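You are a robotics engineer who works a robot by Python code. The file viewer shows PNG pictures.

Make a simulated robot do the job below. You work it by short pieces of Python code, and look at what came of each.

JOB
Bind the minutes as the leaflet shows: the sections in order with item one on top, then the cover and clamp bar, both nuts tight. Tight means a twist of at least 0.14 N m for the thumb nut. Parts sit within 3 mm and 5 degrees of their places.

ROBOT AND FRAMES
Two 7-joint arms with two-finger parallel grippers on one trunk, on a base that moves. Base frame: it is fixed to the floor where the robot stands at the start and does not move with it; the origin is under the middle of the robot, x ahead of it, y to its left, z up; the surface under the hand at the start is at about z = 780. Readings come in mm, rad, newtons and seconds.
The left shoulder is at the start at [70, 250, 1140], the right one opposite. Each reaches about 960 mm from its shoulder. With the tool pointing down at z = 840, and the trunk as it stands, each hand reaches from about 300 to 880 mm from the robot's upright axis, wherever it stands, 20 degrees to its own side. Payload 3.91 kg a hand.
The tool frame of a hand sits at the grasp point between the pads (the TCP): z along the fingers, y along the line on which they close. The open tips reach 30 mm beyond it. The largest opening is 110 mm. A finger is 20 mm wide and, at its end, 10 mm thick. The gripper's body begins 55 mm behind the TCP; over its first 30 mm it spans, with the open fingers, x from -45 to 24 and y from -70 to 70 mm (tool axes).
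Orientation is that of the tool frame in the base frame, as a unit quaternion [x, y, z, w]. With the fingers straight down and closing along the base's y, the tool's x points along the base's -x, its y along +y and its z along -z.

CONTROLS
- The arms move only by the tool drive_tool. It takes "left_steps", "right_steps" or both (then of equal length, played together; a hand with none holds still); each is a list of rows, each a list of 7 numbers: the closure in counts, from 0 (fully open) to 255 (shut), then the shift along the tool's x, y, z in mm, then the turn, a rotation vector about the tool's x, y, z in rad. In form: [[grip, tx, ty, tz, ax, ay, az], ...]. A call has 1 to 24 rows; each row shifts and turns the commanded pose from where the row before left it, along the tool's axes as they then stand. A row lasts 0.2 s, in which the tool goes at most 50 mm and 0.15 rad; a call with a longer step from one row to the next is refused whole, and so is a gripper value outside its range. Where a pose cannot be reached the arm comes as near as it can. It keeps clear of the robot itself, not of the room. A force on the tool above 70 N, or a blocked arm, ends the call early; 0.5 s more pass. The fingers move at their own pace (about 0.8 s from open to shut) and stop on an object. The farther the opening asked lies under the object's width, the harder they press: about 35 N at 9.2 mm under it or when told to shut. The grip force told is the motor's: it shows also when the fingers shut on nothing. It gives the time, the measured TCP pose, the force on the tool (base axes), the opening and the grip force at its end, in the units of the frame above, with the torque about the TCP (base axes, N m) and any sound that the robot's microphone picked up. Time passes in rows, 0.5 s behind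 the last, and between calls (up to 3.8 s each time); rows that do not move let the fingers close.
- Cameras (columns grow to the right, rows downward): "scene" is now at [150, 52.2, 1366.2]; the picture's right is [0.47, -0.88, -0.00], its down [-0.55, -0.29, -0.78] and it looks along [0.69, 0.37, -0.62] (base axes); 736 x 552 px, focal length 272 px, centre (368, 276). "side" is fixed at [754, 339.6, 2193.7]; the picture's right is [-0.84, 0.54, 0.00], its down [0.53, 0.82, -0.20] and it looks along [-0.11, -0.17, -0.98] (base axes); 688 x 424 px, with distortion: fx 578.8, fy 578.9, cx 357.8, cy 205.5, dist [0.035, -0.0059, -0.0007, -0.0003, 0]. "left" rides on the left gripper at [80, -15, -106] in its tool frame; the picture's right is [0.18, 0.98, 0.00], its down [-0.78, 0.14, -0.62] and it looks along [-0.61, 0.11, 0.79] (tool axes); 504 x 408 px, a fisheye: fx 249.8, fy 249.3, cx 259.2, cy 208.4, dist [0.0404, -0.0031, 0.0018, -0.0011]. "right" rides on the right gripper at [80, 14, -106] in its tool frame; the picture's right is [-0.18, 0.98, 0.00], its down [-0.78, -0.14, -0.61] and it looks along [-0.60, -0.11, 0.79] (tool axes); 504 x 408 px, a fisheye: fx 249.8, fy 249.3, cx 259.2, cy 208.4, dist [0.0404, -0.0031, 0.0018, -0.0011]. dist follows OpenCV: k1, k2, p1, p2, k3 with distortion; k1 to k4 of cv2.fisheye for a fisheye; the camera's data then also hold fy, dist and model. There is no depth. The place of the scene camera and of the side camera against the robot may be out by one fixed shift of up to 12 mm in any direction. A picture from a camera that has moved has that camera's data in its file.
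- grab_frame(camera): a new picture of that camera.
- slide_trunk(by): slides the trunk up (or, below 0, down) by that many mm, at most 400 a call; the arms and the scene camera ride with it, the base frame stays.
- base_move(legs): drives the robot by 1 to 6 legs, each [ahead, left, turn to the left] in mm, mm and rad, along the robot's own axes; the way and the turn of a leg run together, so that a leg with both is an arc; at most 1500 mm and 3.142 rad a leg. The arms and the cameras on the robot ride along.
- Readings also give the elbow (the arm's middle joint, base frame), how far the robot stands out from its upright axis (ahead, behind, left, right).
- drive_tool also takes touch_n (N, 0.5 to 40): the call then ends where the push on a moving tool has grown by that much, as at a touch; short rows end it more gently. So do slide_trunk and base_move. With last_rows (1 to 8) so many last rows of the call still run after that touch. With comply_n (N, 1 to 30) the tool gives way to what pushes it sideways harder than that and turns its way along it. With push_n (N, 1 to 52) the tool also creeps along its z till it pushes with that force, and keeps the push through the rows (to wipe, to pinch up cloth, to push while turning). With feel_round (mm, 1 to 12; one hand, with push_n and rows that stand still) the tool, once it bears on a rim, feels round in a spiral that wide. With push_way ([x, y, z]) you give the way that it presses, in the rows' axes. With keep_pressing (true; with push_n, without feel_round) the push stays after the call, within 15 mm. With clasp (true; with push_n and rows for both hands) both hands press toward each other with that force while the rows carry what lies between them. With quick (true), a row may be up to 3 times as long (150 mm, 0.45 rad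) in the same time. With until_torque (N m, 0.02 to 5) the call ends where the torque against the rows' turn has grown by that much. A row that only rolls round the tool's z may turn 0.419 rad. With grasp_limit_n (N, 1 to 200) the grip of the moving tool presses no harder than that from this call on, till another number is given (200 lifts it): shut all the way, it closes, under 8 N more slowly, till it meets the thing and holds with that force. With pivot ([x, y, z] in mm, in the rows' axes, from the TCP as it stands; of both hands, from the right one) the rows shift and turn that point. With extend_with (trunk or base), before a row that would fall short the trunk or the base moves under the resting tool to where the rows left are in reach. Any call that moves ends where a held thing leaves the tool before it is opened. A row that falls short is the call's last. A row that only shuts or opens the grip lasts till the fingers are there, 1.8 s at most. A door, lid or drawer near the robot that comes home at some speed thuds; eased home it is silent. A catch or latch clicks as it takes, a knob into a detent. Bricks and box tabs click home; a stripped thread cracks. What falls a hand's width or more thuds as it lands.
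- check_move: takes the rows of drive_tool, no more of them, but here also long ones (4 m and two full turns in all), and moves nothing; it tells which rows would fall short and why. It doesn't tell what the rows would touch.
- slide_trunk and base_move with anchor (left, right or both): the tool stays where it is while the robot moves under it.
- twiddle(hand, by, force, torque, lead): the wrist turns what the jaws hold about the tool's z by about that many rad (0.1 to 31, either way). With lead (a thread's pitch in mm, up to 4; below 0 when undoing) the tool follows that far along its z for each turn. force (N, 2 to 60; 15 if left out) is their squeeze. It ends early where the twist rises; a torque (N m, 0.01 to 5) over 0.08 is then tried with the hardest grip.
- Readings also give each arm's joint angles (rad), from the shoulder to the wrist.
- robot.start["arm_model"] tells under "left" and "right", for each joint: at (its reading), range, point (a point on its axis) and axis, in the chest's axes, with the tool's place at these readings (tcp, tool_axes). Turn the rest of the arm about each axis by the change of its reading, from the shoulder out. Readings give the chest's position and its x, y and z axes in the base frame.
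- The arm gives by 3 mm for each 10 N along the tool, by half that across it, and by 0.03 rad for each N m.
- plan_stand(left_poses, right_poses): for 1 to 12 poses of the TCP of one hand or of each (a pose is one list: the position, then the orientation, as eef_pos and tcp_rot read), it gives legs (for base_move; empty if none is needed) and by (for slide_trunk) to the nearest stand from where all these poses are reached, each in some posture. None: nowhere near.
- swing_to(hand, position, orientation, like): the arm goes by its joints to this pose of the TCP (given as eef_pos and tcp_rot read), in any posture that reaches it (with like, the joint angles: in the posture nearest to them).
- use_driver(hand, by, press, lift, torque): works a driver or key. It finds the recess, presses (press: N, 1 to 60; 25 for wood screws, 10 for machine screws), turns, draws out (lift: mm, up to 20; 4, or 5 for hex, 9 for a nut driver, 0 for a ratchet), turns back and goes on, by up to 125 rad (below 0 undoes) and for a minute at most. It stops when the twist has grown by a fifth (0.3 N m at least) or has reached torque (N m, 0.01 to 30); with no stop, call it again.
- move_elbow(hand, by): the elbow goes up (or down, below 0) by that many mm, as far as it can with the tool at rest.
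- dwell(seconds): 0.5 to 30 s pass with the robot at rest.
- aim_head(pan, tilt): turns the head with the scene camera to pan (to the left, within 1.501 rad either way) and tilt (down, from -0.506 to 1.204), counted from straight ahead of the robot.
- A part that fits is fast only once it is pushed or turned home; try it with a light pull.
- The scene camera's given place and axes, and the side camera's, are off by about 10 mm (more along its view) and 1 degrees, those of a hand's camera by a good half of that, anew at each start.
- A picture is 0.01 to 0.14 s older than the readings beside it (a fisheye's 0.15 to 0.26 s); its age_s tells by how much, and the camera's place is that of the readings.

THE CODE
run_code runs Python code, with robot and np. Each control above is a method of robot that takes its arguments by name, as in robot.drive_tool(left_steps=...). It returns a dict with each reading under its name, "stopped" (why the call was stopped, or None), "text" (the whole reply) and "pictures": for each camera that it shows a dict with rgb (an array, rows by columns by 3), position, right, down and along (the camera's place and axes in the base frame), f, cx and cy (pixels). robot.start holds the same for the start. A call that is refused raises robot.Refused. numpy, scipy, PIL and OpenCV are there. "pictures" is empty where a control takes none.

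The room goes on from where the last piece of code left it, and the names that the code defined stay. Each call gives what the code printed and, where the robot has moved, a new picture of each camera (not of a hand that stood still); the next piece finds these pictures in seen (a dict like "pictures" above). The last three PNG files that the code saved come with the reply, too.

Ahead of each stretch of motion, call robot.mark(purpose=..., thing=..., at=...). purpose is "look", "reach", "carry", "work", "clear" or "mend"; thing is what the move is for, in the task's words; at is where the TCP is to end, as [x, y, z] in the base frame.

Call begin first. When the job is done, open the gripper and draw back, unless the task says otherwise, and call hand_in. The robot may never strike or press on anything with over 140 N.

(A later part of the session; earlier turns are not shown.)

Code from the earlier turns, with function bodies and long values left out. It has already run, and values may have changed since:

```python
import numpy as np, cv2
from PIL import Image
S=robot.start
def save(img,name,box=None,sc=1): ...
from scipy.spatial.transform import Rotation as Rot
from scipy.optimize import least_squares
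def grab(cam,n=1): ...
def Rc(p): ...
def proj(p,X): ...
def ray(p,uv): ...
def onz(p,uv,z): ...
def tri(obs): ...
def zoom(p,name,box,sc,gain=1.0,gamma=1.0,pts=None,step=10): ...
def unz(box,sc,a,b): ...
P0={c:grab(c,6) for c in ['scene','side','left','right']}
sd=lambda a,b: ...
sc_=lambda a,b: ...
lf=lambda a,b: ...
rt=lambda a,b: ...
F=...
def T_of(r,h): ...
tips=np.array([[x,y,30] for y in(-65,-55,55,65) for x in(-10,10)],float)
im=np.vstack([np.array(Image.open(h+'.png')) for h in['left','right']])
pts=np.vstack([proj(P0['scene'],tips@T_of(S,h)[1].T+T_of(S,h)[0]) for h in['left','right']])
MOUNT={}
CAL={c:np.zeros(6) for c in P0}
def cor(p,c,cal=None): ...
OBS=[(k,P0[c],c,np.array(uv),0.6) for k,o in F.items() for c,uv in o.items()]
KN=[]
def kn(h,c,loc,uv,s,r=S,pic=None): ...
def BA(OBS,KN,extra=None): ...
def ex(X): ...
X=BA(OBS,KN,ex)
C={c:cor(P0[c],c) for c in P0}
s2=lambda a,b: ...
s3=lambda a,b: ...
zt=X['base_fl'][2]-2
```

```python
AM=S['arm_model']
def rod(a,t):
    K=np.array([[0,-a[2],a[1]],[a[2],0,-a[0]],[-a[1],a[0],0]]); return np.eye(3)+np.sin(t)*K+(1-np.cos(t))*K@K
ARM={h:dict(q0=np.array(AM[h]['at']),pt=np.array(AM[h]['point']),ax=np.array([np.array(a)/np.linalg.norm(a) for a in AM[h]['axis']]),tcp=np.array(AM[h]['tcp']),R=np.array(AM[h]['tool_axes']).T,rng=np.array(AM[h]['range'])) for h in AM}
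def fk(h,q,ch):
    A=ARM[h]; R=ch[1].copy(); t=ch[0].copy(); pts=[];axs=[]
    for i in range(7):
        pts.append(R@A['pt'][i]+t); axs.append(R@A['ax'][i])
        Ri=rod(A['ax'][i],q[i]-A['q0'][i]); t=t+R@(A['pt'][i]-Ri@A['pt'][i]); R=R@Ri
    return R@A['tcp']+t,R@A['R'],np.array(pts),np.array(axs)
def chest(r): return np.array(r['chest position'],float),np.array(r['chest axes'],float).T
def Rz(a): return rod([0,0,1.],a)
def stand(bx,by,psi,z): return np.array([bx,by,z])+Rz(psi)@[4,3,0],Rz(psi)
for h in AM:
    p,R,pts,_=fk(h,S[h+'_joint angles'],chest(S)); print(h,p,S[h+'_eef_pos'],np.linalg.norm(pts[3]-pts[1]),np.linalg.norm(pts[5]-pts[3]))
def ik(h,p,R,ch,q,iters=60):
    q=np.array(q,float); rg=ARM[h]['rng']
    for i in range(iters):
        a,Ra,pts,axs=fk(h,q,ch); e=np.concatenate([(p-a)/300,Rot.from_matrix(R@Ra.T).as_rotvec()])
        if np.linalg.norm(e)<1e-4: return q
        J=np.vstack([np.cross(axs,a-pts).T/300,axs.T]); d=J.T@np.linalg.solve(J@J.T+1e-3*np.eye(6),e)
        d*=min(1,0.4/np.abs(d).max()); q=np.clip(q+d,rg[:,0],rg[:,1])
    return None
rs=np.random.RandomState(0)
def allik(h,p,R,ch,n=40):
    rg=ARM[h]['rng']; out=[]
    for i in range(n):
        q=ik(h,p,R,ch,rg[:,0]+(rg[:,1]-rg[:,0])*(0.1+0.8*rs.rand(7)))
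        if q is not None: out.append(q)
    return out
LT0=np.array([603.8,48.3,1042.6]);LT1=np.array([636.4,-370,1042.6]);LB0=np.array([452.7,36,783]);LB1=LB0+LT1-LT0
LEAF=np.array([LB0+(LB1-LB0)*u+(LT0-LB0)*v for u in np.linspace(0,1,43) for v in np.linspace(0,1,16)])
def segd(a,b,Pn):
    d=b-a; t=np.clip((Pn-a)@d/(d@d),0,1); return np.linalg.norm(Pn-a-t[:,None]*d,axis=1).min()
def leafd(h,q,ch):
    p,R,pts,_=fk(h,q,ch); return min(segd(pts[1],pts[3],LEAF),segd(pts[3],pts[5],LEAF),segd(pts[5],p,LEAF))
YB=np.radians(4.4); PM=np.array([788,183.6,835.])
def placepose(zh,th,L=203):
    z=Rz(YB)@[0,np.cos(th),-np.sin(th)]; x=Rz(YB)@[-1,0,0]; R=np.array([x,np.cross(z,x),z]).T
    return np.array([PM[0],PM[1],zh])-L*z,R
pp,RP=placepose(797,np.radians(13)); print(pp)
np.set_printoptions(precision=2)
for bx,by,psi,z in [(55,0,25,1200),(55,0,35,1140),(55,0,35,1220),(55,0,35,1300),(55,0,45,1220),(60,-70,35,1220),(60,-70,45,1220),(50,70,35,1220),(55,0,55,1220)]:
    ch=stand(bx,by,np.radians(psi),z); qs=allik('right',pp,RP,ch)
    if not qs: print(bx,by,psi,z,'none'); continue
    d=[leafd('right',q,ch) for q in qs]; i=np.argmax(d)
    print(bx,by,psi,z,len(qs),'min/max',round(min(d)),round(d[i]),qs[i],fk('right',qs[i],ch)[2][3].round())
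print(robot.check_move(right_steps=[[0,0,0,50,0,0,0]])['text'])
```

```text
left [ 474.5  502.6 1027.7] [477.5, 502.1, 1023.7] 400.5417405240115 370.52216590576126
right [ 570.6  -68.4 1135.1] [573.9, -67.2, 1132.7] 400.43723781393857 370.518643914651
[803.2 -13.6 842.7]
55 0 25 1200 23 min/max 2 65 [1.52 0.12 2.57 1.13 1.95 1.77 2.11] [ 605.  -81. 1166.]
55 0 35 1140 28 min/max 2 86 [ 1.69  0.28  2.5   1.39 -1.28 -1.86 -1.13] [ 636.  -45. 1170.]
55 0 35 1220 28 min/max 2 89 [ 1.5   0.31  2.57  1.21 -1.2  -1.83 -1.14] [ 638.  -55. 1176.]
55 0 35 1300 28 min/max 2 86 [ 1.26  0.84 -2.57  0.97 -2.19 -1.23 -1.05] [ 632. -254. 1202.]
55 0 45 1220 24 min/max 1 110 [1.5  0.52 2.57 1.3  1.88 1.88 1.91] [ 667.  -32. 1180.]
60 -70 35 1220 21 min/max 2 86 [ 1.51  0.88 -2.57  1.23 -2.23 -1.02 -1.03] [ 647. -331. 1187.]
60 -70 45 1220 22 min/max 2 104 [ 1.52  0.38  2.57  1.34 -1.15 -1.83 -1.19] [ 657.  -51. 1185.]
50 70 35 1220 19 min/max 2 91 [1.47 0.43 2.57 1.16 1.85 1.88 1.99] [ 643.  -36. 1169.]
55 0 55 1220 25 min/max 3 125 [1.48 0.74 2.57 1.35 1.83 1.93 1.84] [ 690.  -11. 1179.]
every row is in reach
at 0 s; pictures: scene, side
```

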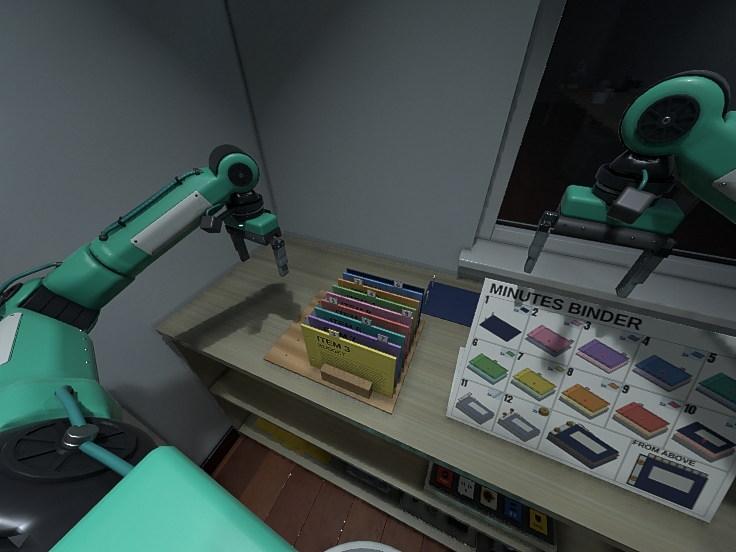

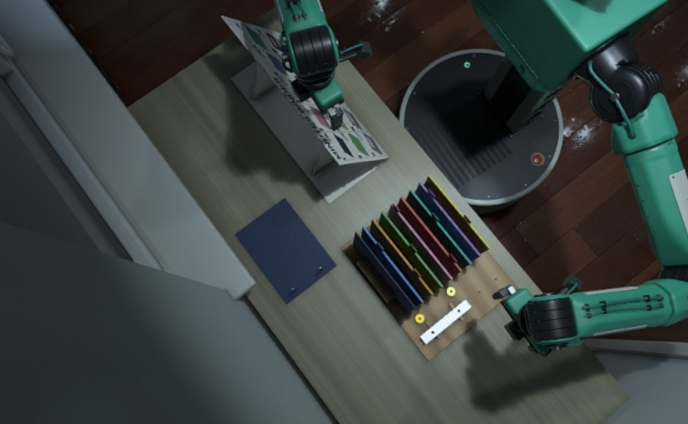

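```python
import time
from scipy.optimize import minimize
def leafd2(pts,p):
    return min(segd(pts[1],pts[3],LEAF)-55,segd(pts[3],pts[5],LEAF)-50)
def front(by): return 394-0.077*(by+238)
def opt(j3max,sgn,pp,RP,lreach=720,q0=None,v0=None,gap=305):
    rg=ARM['right']['rng'].copy(); rg[:,0]+=0.1; rg[:,1]-=0.1; rg[2]=[-j3max,j3max]
    def un(x): 
        by=x[7]*300; return stand(front(by)-gap,by,x[8],x[9]*300+1200)
    def eq(x):
        p,R,_,_=fk('right',x[:7],un(x)); return np.concatenate([(p-pp)/300,Rot.from_matrix(RP@R.T).as_rotvec()])
    def ine(x):
        ch=un(x); sh=ch[0]+ch[1]@[66,248,0]
        return [(lreach-np.linalg.norm(sh-[634,270,1130]))/300]
    def f(x):
        p,R,pts,_=fk('right',x[:7],un(x)); return -leafd2(pts,p)/100
    x0=np.concatenate([q0,v0])
    o=minimize(f,x0,method='SLSQP',bounds=[tuple(r) for r in rg]+[(-2,1),(-0.5,1.6),(-1,1)],constraints=[{'type':'eq','fun':eq},{'type':'ineq','fun':ine}],options=dict(maxiter=150))
    x=o.x; print(j3max,o.success,'clear',round(-o.fun*100),'q',x[:7],'by',round(x[7]*300),'psi',round(np.degrees(x[8])),'z',round(x[9]*300+1200),'elbow',fk('right',x[:7],un(x))[2][3].round())
    return x
qa=np.array([1.51,0.88,-2.3,1.23,-2.23,-1.02,-1.03]); qb=np.array([1.51,0.88,-2.3,1.23,0.91,1.02,2.11])
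for j3 in(2.45,2.2,1.9,1.6):
    for lr in (680,740):
        opt(j3,-1,pp,RP,lr,qa,[-0.2,0.6,0])
```

```text
2.45 True clear 53 q [ 1.37  0.83 -2.45  1.2  -2.18 -0.95 -1.1 ] by -128 psi 37 z 1263 elbow [ 675. -349. 1192.]
2.45 True clear 75 q [ 1.28  1.03 -2.45  1.25 -2.09 -1.01 -1.22] by -145 psi 49 z 1291 elbow [ 702. -325. 1214.]
2.2 True clear 38 q [ 1.23  0.88 -2.2   1.17 -2.39 -0.89 -1.01] by -122 psi 37 z 1273 elbow [ 661. -371. 1174.]
2.2 True clear 65 q [ 1.11  1.12 -2.2   1.23 -2.26 -0.97 -1.16] by -124 psi 49 z 1299 elbow [ 689. -338. 1204.]
1.9 True clear 17 q [ 1.02  0.97 -1.9   1.13 -2.64 -0.91 -0.91] by -80 psi 37 z 1291 elbow [ 636. -370. 1159.]
1.9 True clear 53 q [ 0.84  1.28 -1.9   1.24 -2.43 -1.02 -1.1 ] by -61 psi 52 z 1294 elbow [ 668. -322. 1201.]
1.6 False clear 14 q [ 0.79  1.38 -1.6   1.42 -2.76 -0.9  -0.87] by 2 psi 44 z 1248 elbow [ 612. -362. 1180.]
1.6 True clear 46 q [ 0.52  1.49 -1.6   1.33 -2.48 -1.11 -1.07] by 3 psi 55 z 1249 elbow [ 652. -293. 1203.]
at 0 s; pictures: none, as the robot has not moved
```

```python
def toolplane(c,uv,ax,val,r=S,pic=None):
    p,R=T_of(r,c); q=pic or C[c]; o=R.T@(q['position']-p); d=R.T@ray(q,uv); return o+d*(val-o[ax])/d[ax]
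zoom(P0['right'],'a.png',(40,130,504,408),3,gamma=0.55,step=20)
zoom(P0['left'],'b.png',(20,130,484,408),3,gamma=0.55,step=20)
zoom(P0['side'],'c.png',(480,260,600,370),9,gamma=0.55,step=10)
z3=lambda a,b:unz((60,120),3,a,b-540)
for n,uv in [('rail L',z3(112,958)),('rail R',z3(1067,868)),('rail L2',z3(84,1070)),('rail R2',z3(1138,1003)),('green L',(66,372)),('green R',(471,360))]:
    print(n,[toolplane('right',uv,0,x) for x in (15,20,24)])
for n,uv in [('tip out',z3(905,628)),('step in',z3(945,686)),('step out',z3(983,697)),('root out',z3(1085,858)),('root in',z3(1000,875))]:
    print(n,toolplane('right',uv,0,10))
```

```text
rail L [array([ 15.  , -71.68, -43.32]), array([ 20.  , -64.89, -48.25]), array([ 24.  , -59.45, -52.19])]
rail R [array([ 15.  ,  59.16, -48.44]), array([ 20.  ,  55.61, -52.96]), array([ 24.  ,  52.77, -56.58])]
rail L2 [array([ 15.  , -65.7 , -63.65]), array([ 20.  , -59.38, -66.97]), array([ 24.  , -54.32, -69.63])]
rail R2 [array([ 15.  ,  58.22, -68.73]), array([ 20.  ,  54.74, -71.65]), array([ 24.  ,  51.96, -73.98])]
green L [array([ 15.  , -60.96, -94.84]), array([ 20.  , -55.02, -95.69]), array([ 24.  , -50.26, -96.38])]
green R [array([ 15.  ,  55.76, -96.55]), array([ 20.  ,  52.48, -97.27]), array([ 24.  ,  49.85, -97.84])]
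tip out [10.   64.06 26.6 ]
step in [10.   63.16  2.93]
step out [10.   68.32 -2.1 ]
root out [ 10.    66.07 -42.79]
root in [ 10.    53.27 -43.  ]
at 0 s; pictures: a.png, b.png, c.png
```

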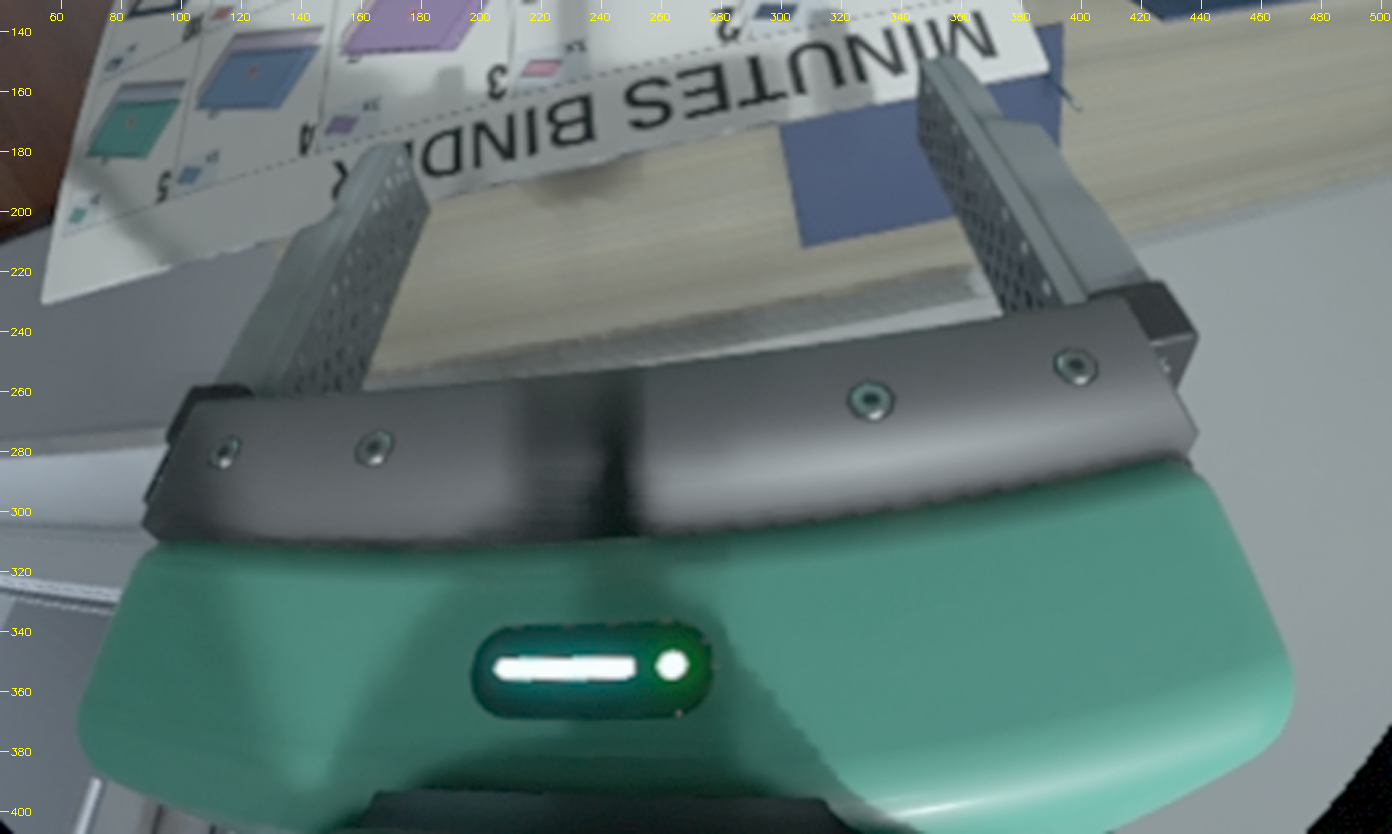

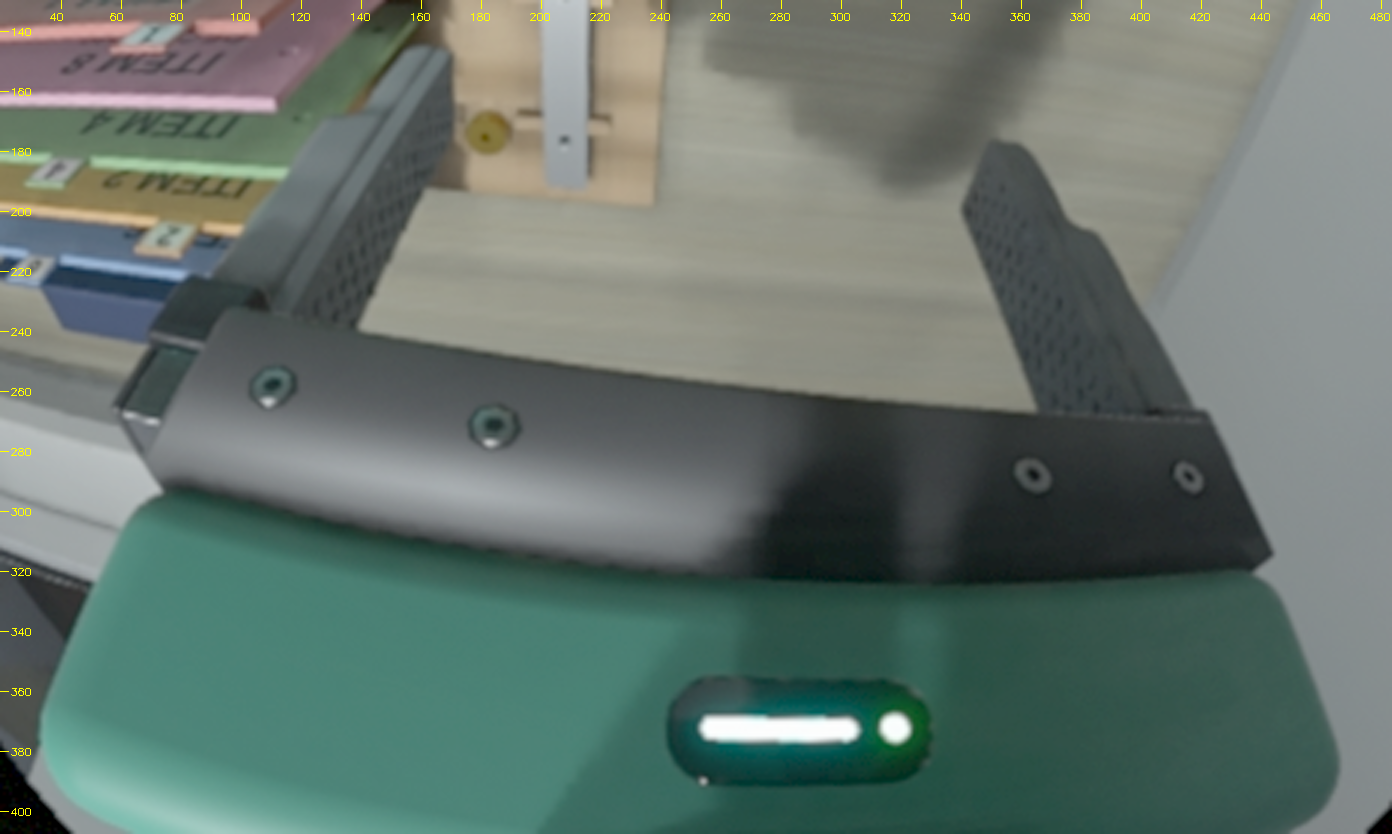

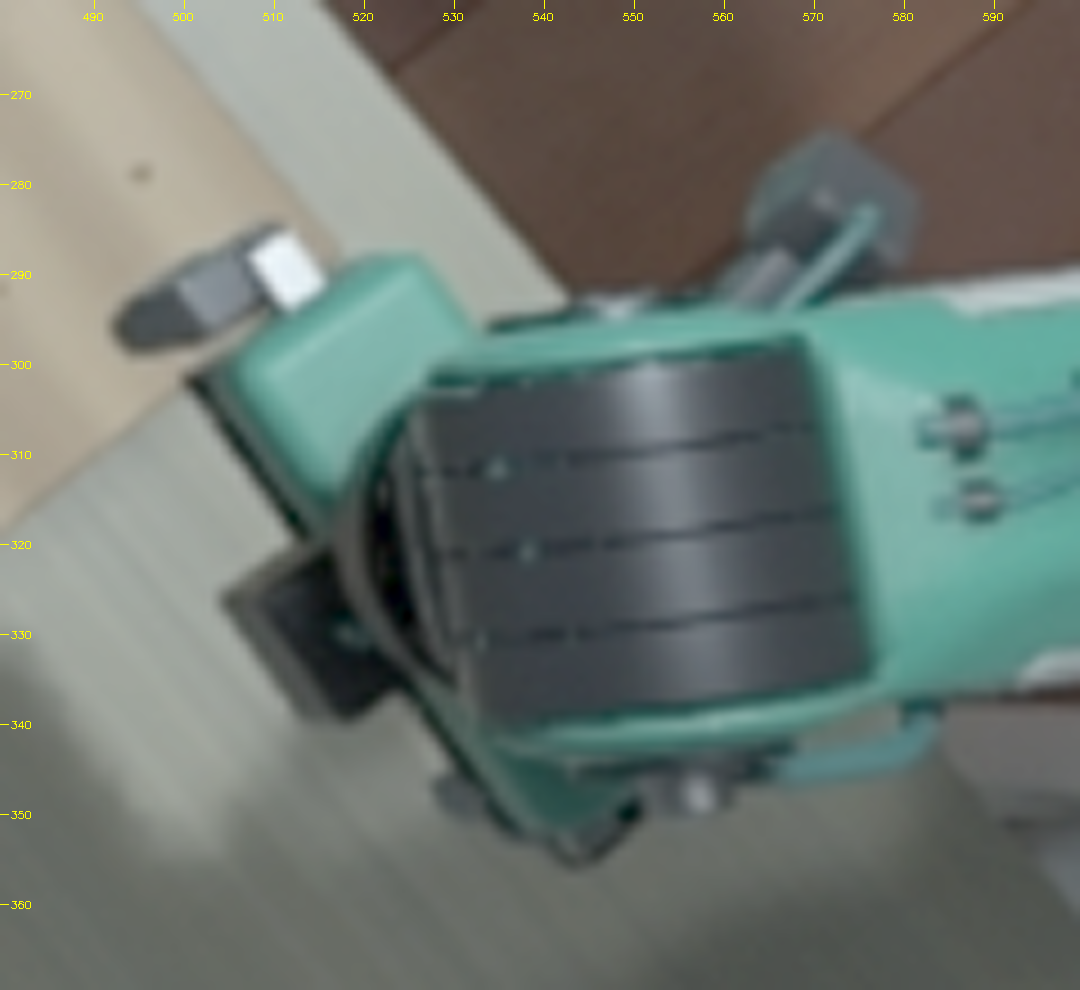

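```python
from scipy.spatial.transform import Slerp
YR=np.radians(4.9)
def frame(x,z): 
    x=np.array(x,float);z=np.array(z,float); return np.array([x,np.cross(z,x),z]).T
RPICK=Rz(YR)@frame([0,0,1],[0,-1,0])
def Rplace(th,yaw=YB): return Rz(yaw)@frame([1,0,0],[0,-np.cos(th),-np.sin(th)])
RDOWN=Rz(YR)@frame([-1,0,0],[0,0,-1])
def interp(a,b,n):
    sl=Slerp([0,1],Rot.from_matrix([a[1],b[1]])); return [(a[0]+(b[0]-a[0])*t,sl(t).as_matrix()) for t in np.arange(1,n+1)/n]
def sim(ch,q,way,h='left'):
    cur=fk(h,q,ch)[:2]
    for nm,p,R in way:
        lo=1e9
        for a in interp(cur,(np.array(p,float),R),12):
            q2=ik(h,a[0],a[1],ch,q,200)
            if q2 is None: print('  fail on way to',nm); break
            q=q2
        cur=(np.array(p,float),R); pts=fk(h,q,ch)[2]
        print('  ',nm,q,'elbow',pts[3].round())
    return q
way=[('pre',[520,420,880],RPICK),('pick',[524,372,859],RPICK),('lift',[524,372,1025],RPICK),('over',[780,201,900],Rplace(0.15)),('place',[787,201,830],Rplace(0.15)),('back',[780,260,900],Rplace(0.15)),
('pre',[440,420,900],RPICK),('pick',[417,363,859],RPICK),('lift',[417,363,1025],RPICK),('over',[780,201,900],Rplace(0.15)),('place',[787,201,830],Rplace(0.15)),('back',[780,260,900],Rplace(0.15)),('bar',[568,443,826],RDOWN),('nut',[828,186,865],RDOWN)]
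for st in [(50,0,0,1140),(50,0,-0.2,1140),(45,80,-0.2,1140)]:
    print(st); sim(stand(*st),np.array(S['left_joint angles']),way)
```

```text
(50, 0, 0, 1140)
   pre [ 0.04  1.15 -0.28  1.52  2.76 -1.42  1.33] elbow [146. 615. 976.]
   pick [ 0.06  1.09 -0.33  1.58  2.7  -1.33  1.34] elbow [151. 603. 951.]
   lift [ 0.04  1.3  -0.12  1.8   2.86 -1.23  1.57] elbow [ 145.  636. 1032.]
   over [ 1.11  0.67 -1.28  1.01  2.76 -1.16  3.  ] elbow [ 415.  484. 1003.]
   place [ 1.05  0.56 -1.28  0.8   2.76 -1.24  2.88] elbow [425. 449. 973.]
   back [ 1.12  0.71 -1.27  0.92  2.77 -1.28  2.97] elbow [ 407.  497. 1009.]
   pre [-0.53  1.26  0.15  1.74  2.86 -1.37  1.23] elbow [  77.  633. 1028.]
   pick [-0.5   1.19  0.02  1.84  2.78 -1.25  1.18] elbow [  66.  622. 1001.]
   lift [-0.81  1.21  0.66  2.07  2.86 -1.22  1.54] elbow [  39.  631. 1041.]
   over [ 1.11  0.67 -1.28  1.01  2.76 -1.16  3.  ] elbow [ 415.  484. 1003.]
   place [ 1.05  0.56 -1.28  0.8   2.76 -1.24  2.88] elbow [425. 449. 973.]
   back [ 1.12  0.71 -1.27  0.92  2.77 -1.28  2.97] elbow [ 407.  497. 1009.]
   bar [ 1.21  1.25 -1.47  1.83  1.4  -1.37  0.67] elbow [ 255.  625. 1094.]
   nut [ 1.4   0.32 -1.45  0.86  1.41 -1.52  0.62] elbow [ 501.  358. 1079.]
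(50, 0, -0.2, 1140)
  fail on way to pre
   pre [-0.19  1.67 -0.27  1.58  2.8  -1.48  0.71] elbow [ 273.  618. 1173.]
  fail on way to pick
   pick [-0.19  1.67 -0.27  1.58  2.8  -1.48  0.71] elbow [ 273.  618. 1173.]
  fail on way to lift
   lift [-0.19  1.67 -0.27  1.58  2.8  -1.48  0.71] elbow [ 273.  618. 1173.]
  fail on way to over
   over [ 2.37  1.94 -2.46  1.86  2.86 -1.23  1.66] elbow [ 165.  619. 1037.]
   place [ 0.91  0.9  -1.21  1.06  2.86 -1.13  2.84] elbow [438. 485. 986.]
   back [ 0.96  1.04 -1.18  1.14  2.86 -1.2   2.93] elbow [ 416.  525. 1023.]
   pre [-0.86  0.89  0.69  1.78  2.67 -1.52  1.4 ] elbow [ 61. 579. 971.]
   pick [-0.86  0.82  0.56  1.89  2.58 -1.41  1.34] elbow [ 43. 563. 953.]
   lift [-0.99  0.85  1.    2.12  2.75 -1.36  1.68] elbow [ 32. 580. 994.]
   over [ 0.92  0.98 -1.1   1.23  2.78 -1.08  3.  ] elbow [ 424.  509. 1005.]
   place [ 0.86  0.88 -1.1   1.06  2.78 -1.15  2.88] elbow [433. 482. 974.]
   back [ 0.91  1.03 -1.08  1.14  2.8  -1.21  2.97] elbow [ 413.  523. 1012.]
   bar [ 0.84  1.57 -1.19  1.94  1.44 -1.25  0.67] elbow [ 266.  621. 1135.]
   nut [ 1.23  0.65 -1.16  1.16  1.25 -1.63  0.73] elbow [ 521.  393. 1038.]
(45, 80, -0.2, 1140)
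   pre [-0.64  1.18  0.24  1.76  2.86 -1.22  1.21] elbow [ 167.  691. 1011.]
   pick [-0.47  1.15  0.04  1.8   2.82 -1.11  1.2 ] elbow [182. 682. 987.]
   lift [-0.76  1.21  0.64  2.03  2.86 -1.05  1.55] elbow [ 164.  699. 1037.]
   over [ 1.02  0.89 -1.24  1.27  2.81 -0.93  3.  ] elbow [ 448.  561. 1008.]
   place [ 0.94  0.8  -1.23  1.11  2.83 -0.99  2.88] elbow [453. 534. 975.]
   back [ 1.    0.96 -1.22  1.23  2.84 -1.04  2.97] elbow [ 432.  582. 1015.]
   pre [-0.9   0.95  0.57  1.96  2.7  -1.27  1.35] elbow [ 69. 670. 988.]
   pick [-0.85  0.91  0.38  2.03  2.61 -1.15  1.28] elbow [ 64. 660. 969.]
   lift [-1.01  0.94  0.89  2.29  2.74 -1.1   1.63] elbow [  51.  675. 1012.]
   over [ 1.02  0.89 -1.24  1.27  2.81 -0.93  3.  ] elbow [ 448.  561. 1008.]
   place [ 0.94  0.8  -1.23  1.11  2.83 -0.99  2.88] elbow [453. 534. 975.]
   back [ 1.    0.96 -1.22  1.23  2.84 -1.04  2.97] elbow [ 432.  582. 1015.]
   bar [ 1.01  1.44 -1.32  2.02  1.37 -1.33  0.88] elbow [ 304.  686. 1108.]
   nut [ 1.31  0.51 -1.3   1.08  1.31 -1.58  0.82] elbow [ 540.  419. 1055.]
at 0 s; pictures: none, as the robot has not moved
```

```python
way=[('pre',[520,430,900],RPICK),('pick',[524,372,859],RPICK),('lift',[524,372,1025],RPICK),('over',[780,201,900],Rplace(0.15)),('place',[787,201,830],Rplace(0.15)),('back',[780,260,900],Rplace(0.15)),
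('pre',[440,420,900],RPICK),('pick',[417,363,859],RPICK),('lift',[417,363,1025],RPICK),('over',[780,201,900],Rplace(0.15)),('place',[787,201,830],Rplace(0.15)),('back',[780,260,900],Rplace(0.15)),('bar',[568,443,826],RDOWN),('nut',[828,186,865],Rz(-1.2)@RDOWN)]
for st in [(50,0,0,1140),(50,0,-0.15,1140)]:
    ch=stand(*st); q=ik('left',np.array([520,430,900.]),RPICK,ch,[0.04,1.15,-0.28,1.52,-0.4,1.42,-1.8])
    print(st); sim(ch,q,way)
ch=stand(50,0,0,1140); q1=ik('left',np.array([517,450,920.]),RPICK,ch,[0.04,1.15,-0.28,1.52,-0.4,1.42,-1.8]); q0=np.array(S['left_joint angles'])
for t in np.linspace(0,1,9):
    p,R,pts,_=fk('left',q0+(q1-q0)*t,ch); print(p.round(),pts[5].round(),(p+R@[80,-15,-106]).round())
print(q1)
print('wall left',onz(C['scene'],unz((140,150),4,60,715),780),onz(C['scene'],unz((140,150),4,570,333),780))
```

```text
(50, 0, 0, 1140)
   pre [ 0.02  1.18 -0.25  1.53 -0.35  1.43 -1.79] elbow [143. 620. 987.]
   pick [ 0.06  1.08 -0.32  1.58 -0.45  1.33 -1.8 ] elbow [151. 602. 950.]
   lift [ 0.05  1.32 -0.15  1.8  -0.26  1.22 -1.6 ] elbow [ 145.  638. 1040.]
   over [ 1.    0.62 -1.01  1.01 -0.61  1.21 -0.03] elbow [407. 472. 969.]
   place [ 0.96  0.53 -1.02  0.8  -0.61  1.28 -0.18] elbow [416. 438. 946.]
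   back [ 1.    0.67 -1.    0.92 -0.59  1.33 -0.07] elbow [400. 486. 977.]
   pre [-0.37  1.57 -0.31  1.74  0.06  1.34 -2.25] elbow [ 136.  651. 1129.]
   pick [-0.35  1.43 -0.34  1.84 -0.08  1.19 -2.24] elbow [ 117.  647. 1078.]
   lift [-0.18  2.03 -0.58  2.07  0.46  1.3  -2.48] elbow [ 165.  614. 1304.]
  fail on way to over
   over [-1.1   2.36  0.27  1.63  0.82  1.2  -1.61] elbow [ 384.  530. 1255.]
  fail on way to place
   place [-1.1   2.36  0.27  1.63  0.82  1.2  -1.61] elbow [ 384.  530. 1255.]
  fail on way to back
   back [-1.1   2.36  0.27  1.63  0.82  1.2  -1.61] elbow [ 384.  530. 1255.]
  fail on way to bar
   bar [-1.1   2.36  0.27  1.63  0.82  1.2  -1.61] elbow [ 384.  530. 1255.]
  fail on way to nut
   nut [-1.12  2.54  0.49  1.57 -1.05  0.83 -3.  ] elbow [ 429.  469. 1274.]
(50, 0, -0.15, 1140)
   pre [-0.81  1.39  0.31  1.59 -0.06  1.4  -2.08] elbow [ 181.  633. 1082.]
   pick [-0.41  1.35 -0.14  1.64 -0.09  1.27 -2.13] elbow [ 198.  626. 1051.]
   lift [-0.91  1.29  0.76  1.87 -0.18  1.24 -1.68] elbow [ 147.  632. 1069.]
  fail on way to over
   over [-1.15  2.17  0.38  1.52  0.68  1.15 -1.35] elbow [ 421.  529. 1219.]
  fail on way to place
   place [-1.15  2.17  0.38  1.52  0.68  1.15 -1.35] elbow [ 421.  529. 1219.]
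  fail on way to back
   back [-1.15  2.17  0.38  1.52  0.68  1.15 -1.35] elbow [ 421.  529. 1219.]
  fail on way to pre
   pre [-1.15  2.17  0.38  1.52  0.68  1.15 -1.35] elbow [ 421.  529. 1219.]
   pick [-0.97  1.08  0.44  1.88 -0.33  1.28 -2.03] elbow [  75.  612. 1024.]
   lift [-1.15  1.01  1.01  2.11 -0.27  1.28 -1.63] elbow [  35.  609. 1051.]
  fail on way to over
   over [-1.15  2.21  0.34  1.55  0.74  1.14 -1.28] elbow [ 433.  516. 1225.]
  fail on way to place
   place [-1.15  2.21  0.34  1.55  0.74  1.14 -1.28] elbow [ 433.  516. 1225.]
  fail on way to back
   back [-1.15  2.21  0.34  1.55  0.74  1.14 -1.28] elbow [ 433.  516. 1225.]
  fail on way to bar
   bar [-1.15  2.21  0.34  1.55  0.74  1.14 -1.28] elbow [ 433.  516. 1225.]
  fail on way to nut
   nut [-1.08  2.33  0.5   1.63 -1.19  0.9  -3.  ] elbow [ 454.  478. 1261.]
[ 524.  503. 1030.] [ 523.  503. 1220.] [ 443.  488. 1136.]
[ 609.  523. 1011.] [ 534.  519. 1186.] [ 493.  521. 1076.]
[ 678.  550. 1017.] [ 543.  536. 1149.] [ 547.  567. 1037.]
[ 721.  568. 1039.] [ 546.  553. 1112.] [ 596.  613. 1025.]
[ 736.  562. 1060.] [ 546.  570. 1073.] [ 631.  642. 1037.]
[ 721.  532. 1063.] [ 542.  587. 1034.] [ 643.  640. 1056.]
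[ 679.  490. 1037.] [532. 604. 995.] [ 629.  612. 1061.]
[609. 457. 984.] [519. 622. 957.] [ 587.  576. 1040.]
[517. 450. 920.] [501. 639. 920.] [ 523.  557. 1000.]
[ 0.    1.23 -0.21  1.52 -0.31  1.47 -1.78]
wall left [307.34 813.18 780.  ] [874.61 859.22 780.  ]
at 0 s; pictures: none, as the robot has not moved
```

```python
np.set_printoptions(precision=1)
def show(r,h='left'):
    p,R=T_of(r,h)
    print('t',r['time_s'],'stop',r['stopped'],'p',p,'F',r[h+'_force'],'T',r[h+'_ft_torque'],'w',r[h+'_grip_width'],r[h+'_finger_force'])
    print('   q',r[h+'_joint angles'],'elb',r[h+'_elbow'],'chest',r['chest position'], [ (k,r[k]) for k in r if 'sound' in k or 'heard' in k])
robot.mark(purpose='reach',thing='section item 8',at=[517,470,900])
r=robot.base_move(legs=[[50,20,0]]); print(r['text'])
R1=r; P1={c:grab(c,4) for c in ['scene','left','right']}
q1=ik('left',np.array([517,470,900.]),RPICK,chest(r),[0.04,1.05,-0.28,1.52,-0.4,1.42,-1.8]); print(np.round(q1,2).tolist(),fk('left',q1,chest(r))[2][3])
```

```text
time_s: 1.6
left_eef_pos: [527.7, 521.4, 1024.1]
left_tcp_rot: [0.0, 1.0, -0.001, -0.001]
left_force: [-0.1, -0.5, 0.2]
left_ft_torque: [-0.02, -0.04, 0.03]
left_grip_width: 109.9
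left_finger_force: 0.1
left_joint angles: [0.714, 1.283, -0.342, 1.901, 1.48, -2.007, 0.457]
left_elbow: [214.0, 650.4, 1059.9]
right_eef_pos: [623.5, -49.0, 1133.3]
right_tcp_rot: [-0.001, 1.0, -0.002, -0.001]
right_force: [-0.3, -1.1, -0.1]
right_ft_torque: [-0.02, -0.01, 0.01]
right_grip_width: 110.0
right_finger_force: 0.0
right_joint angles: [1.616, 0.379, -1.143, 1.614, 1.635, -2.012, 1.258]
right_elbow: [496.6, -361.9, 1164.7]
trunk travel left (down, up): [-575.0, 365.0]
robot x, y, heading: [52.0, 19.0, -0.004]
stands out: [623.0, 290.0, 712.0, 460.0]
chest position: [54.2, 21.5, 1140.3]
chest axes: [[1.0, 0.0, -0.0031], [0.0, 1.0, -0.0013], [0.0031, 0.0013, 1.0]]
head pan, tilt: [0.487, 0.667]
[0.01, 1.18, -0.21, 1.48, -0.36, 1.49, -1.79] [141.  638.9 986.5]
at 2 s; pictures: scene, right, left, side
```

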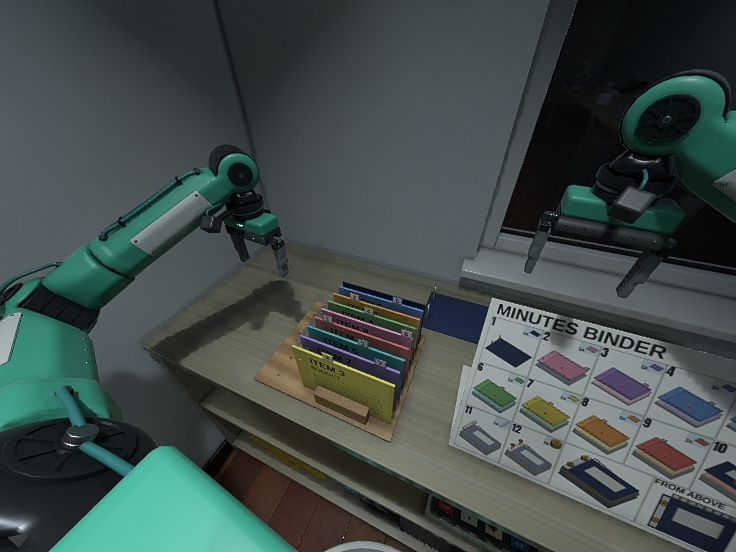

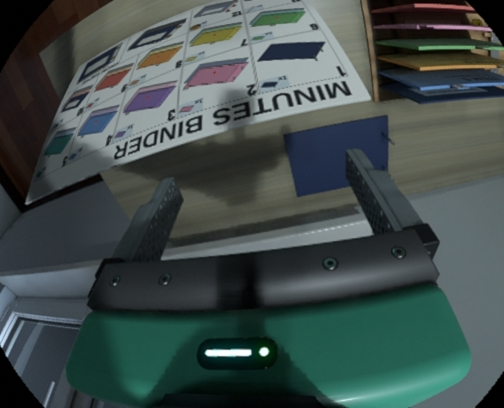

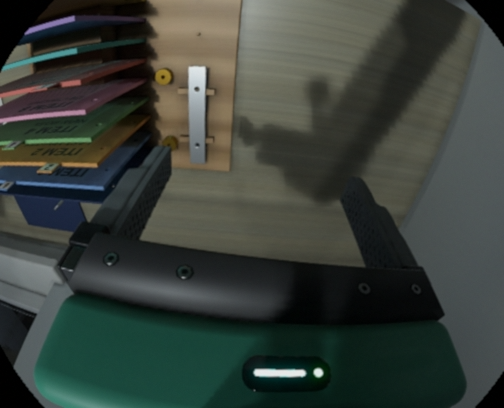

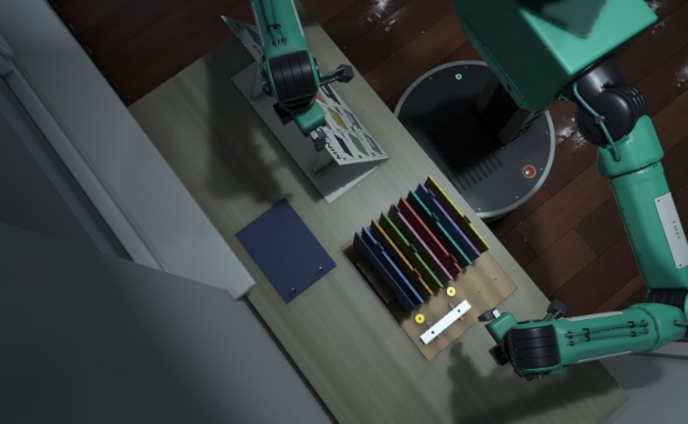

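```python
def quat(R): return Rot.from_matrix(R).as_quat().tolist()
tgt=np.array([516,465,895.])
q1=ik('left',tgt,RPICK,chest(r),[0.05,1.0,-0.3,1.52,-0.5,1.42,-1.75]); print(np.round(q1,2).tolist(),fk('left',q1,chest(r))[2][3])
robot.mark(purpose='reach',thing='section item 8',at=tgt.tolist())
r=robot.swing_to(hand='left',position=tgt.tolist(),orientation=quat(RPICK),like=q1.tolist()); show(r); print(r['left_tcp_rot'],quat(RPICK))
R2=r; P2={c:grab(c,4) for c in ['scene','left','side']}
zoom(P2['left'],'a.png',(0,0,504,300),3,gamma=0.7,step=20)
```

```text
[-0.01, 1.15, -0.17, 1.49, -0.4, 1.49, -1.77] [138.3 633.7 974.3]
t 7.1 stop None p [515.1 465.  893.5] F [-0.3, -0.4, 0.2] T [-0.01, 0.03, -0.04] w 109.9 0.0
   q [-0.035, 1.15, -0.136, 1.504, -0.401, 1.491, -1.761] elb [133.9, 630.1, 973.8] chest [54.3, 21.8, 1140.2] []
[0.521, -0.477, 0.521, 0.479] [0.5209167215441849, -0.47816918471986264, 0.5209167215441849, 0.47816918471986264]
at 7 s; pictures: scene, left, side, a.png
```

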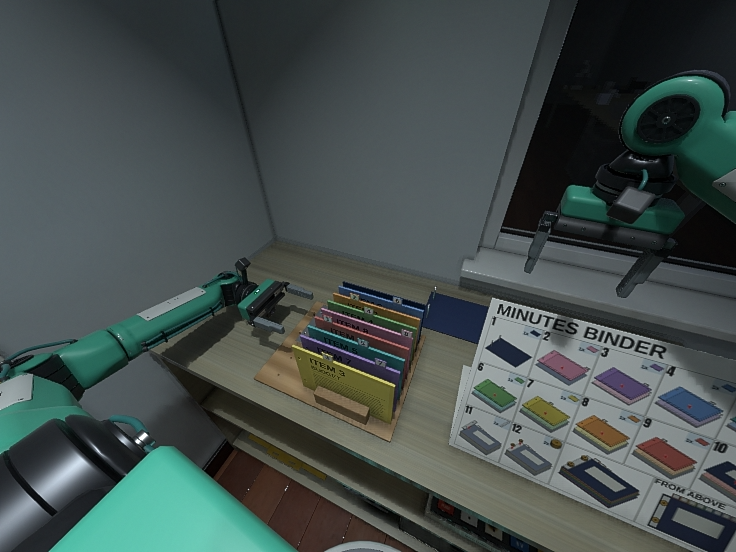

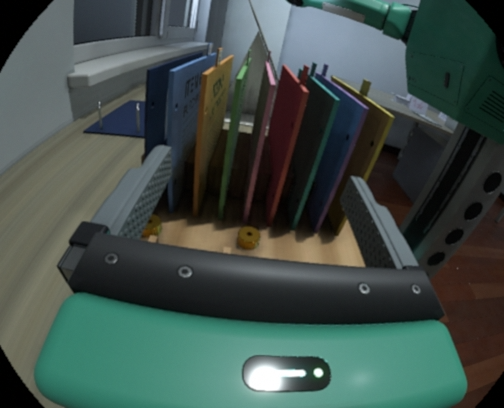

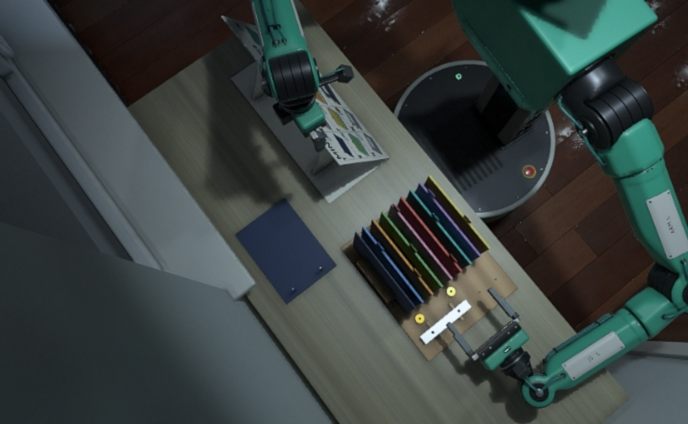

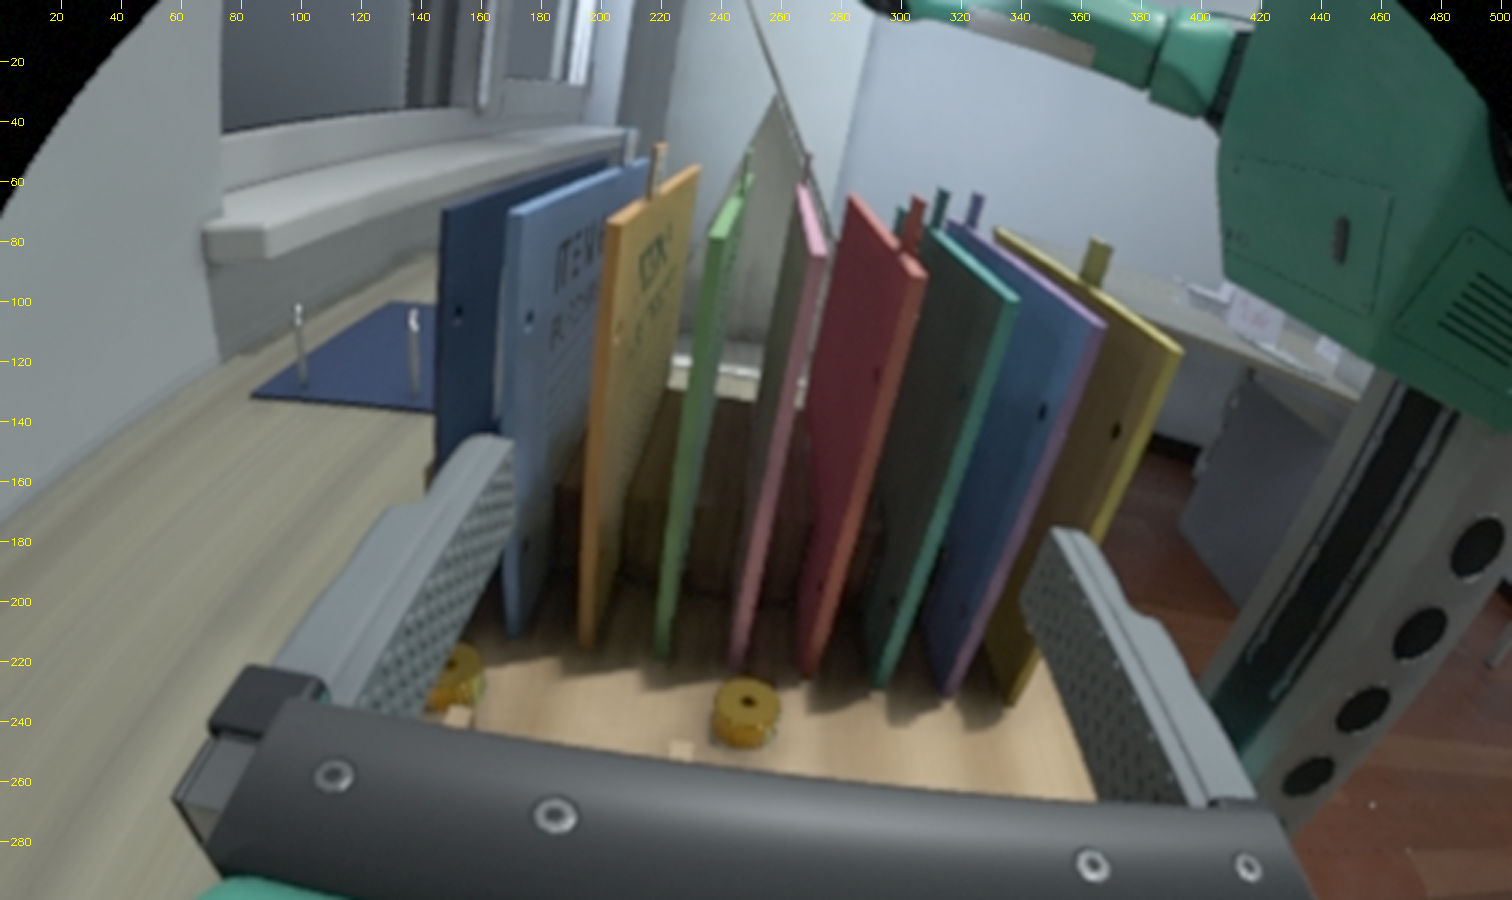

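```python
zoom(P2['left'],'a.png',(75,55,260,255),6,gamma=0.65)
zoom(P2['left'],'b.png',(230,55,405,255),6,gamma=0.65)
zoom(P1['left'],'c.png',(0,0,250,235),5,gamma=0.7)
```

```text
at 7 s; pictures: a.png, b.png, c.png
```

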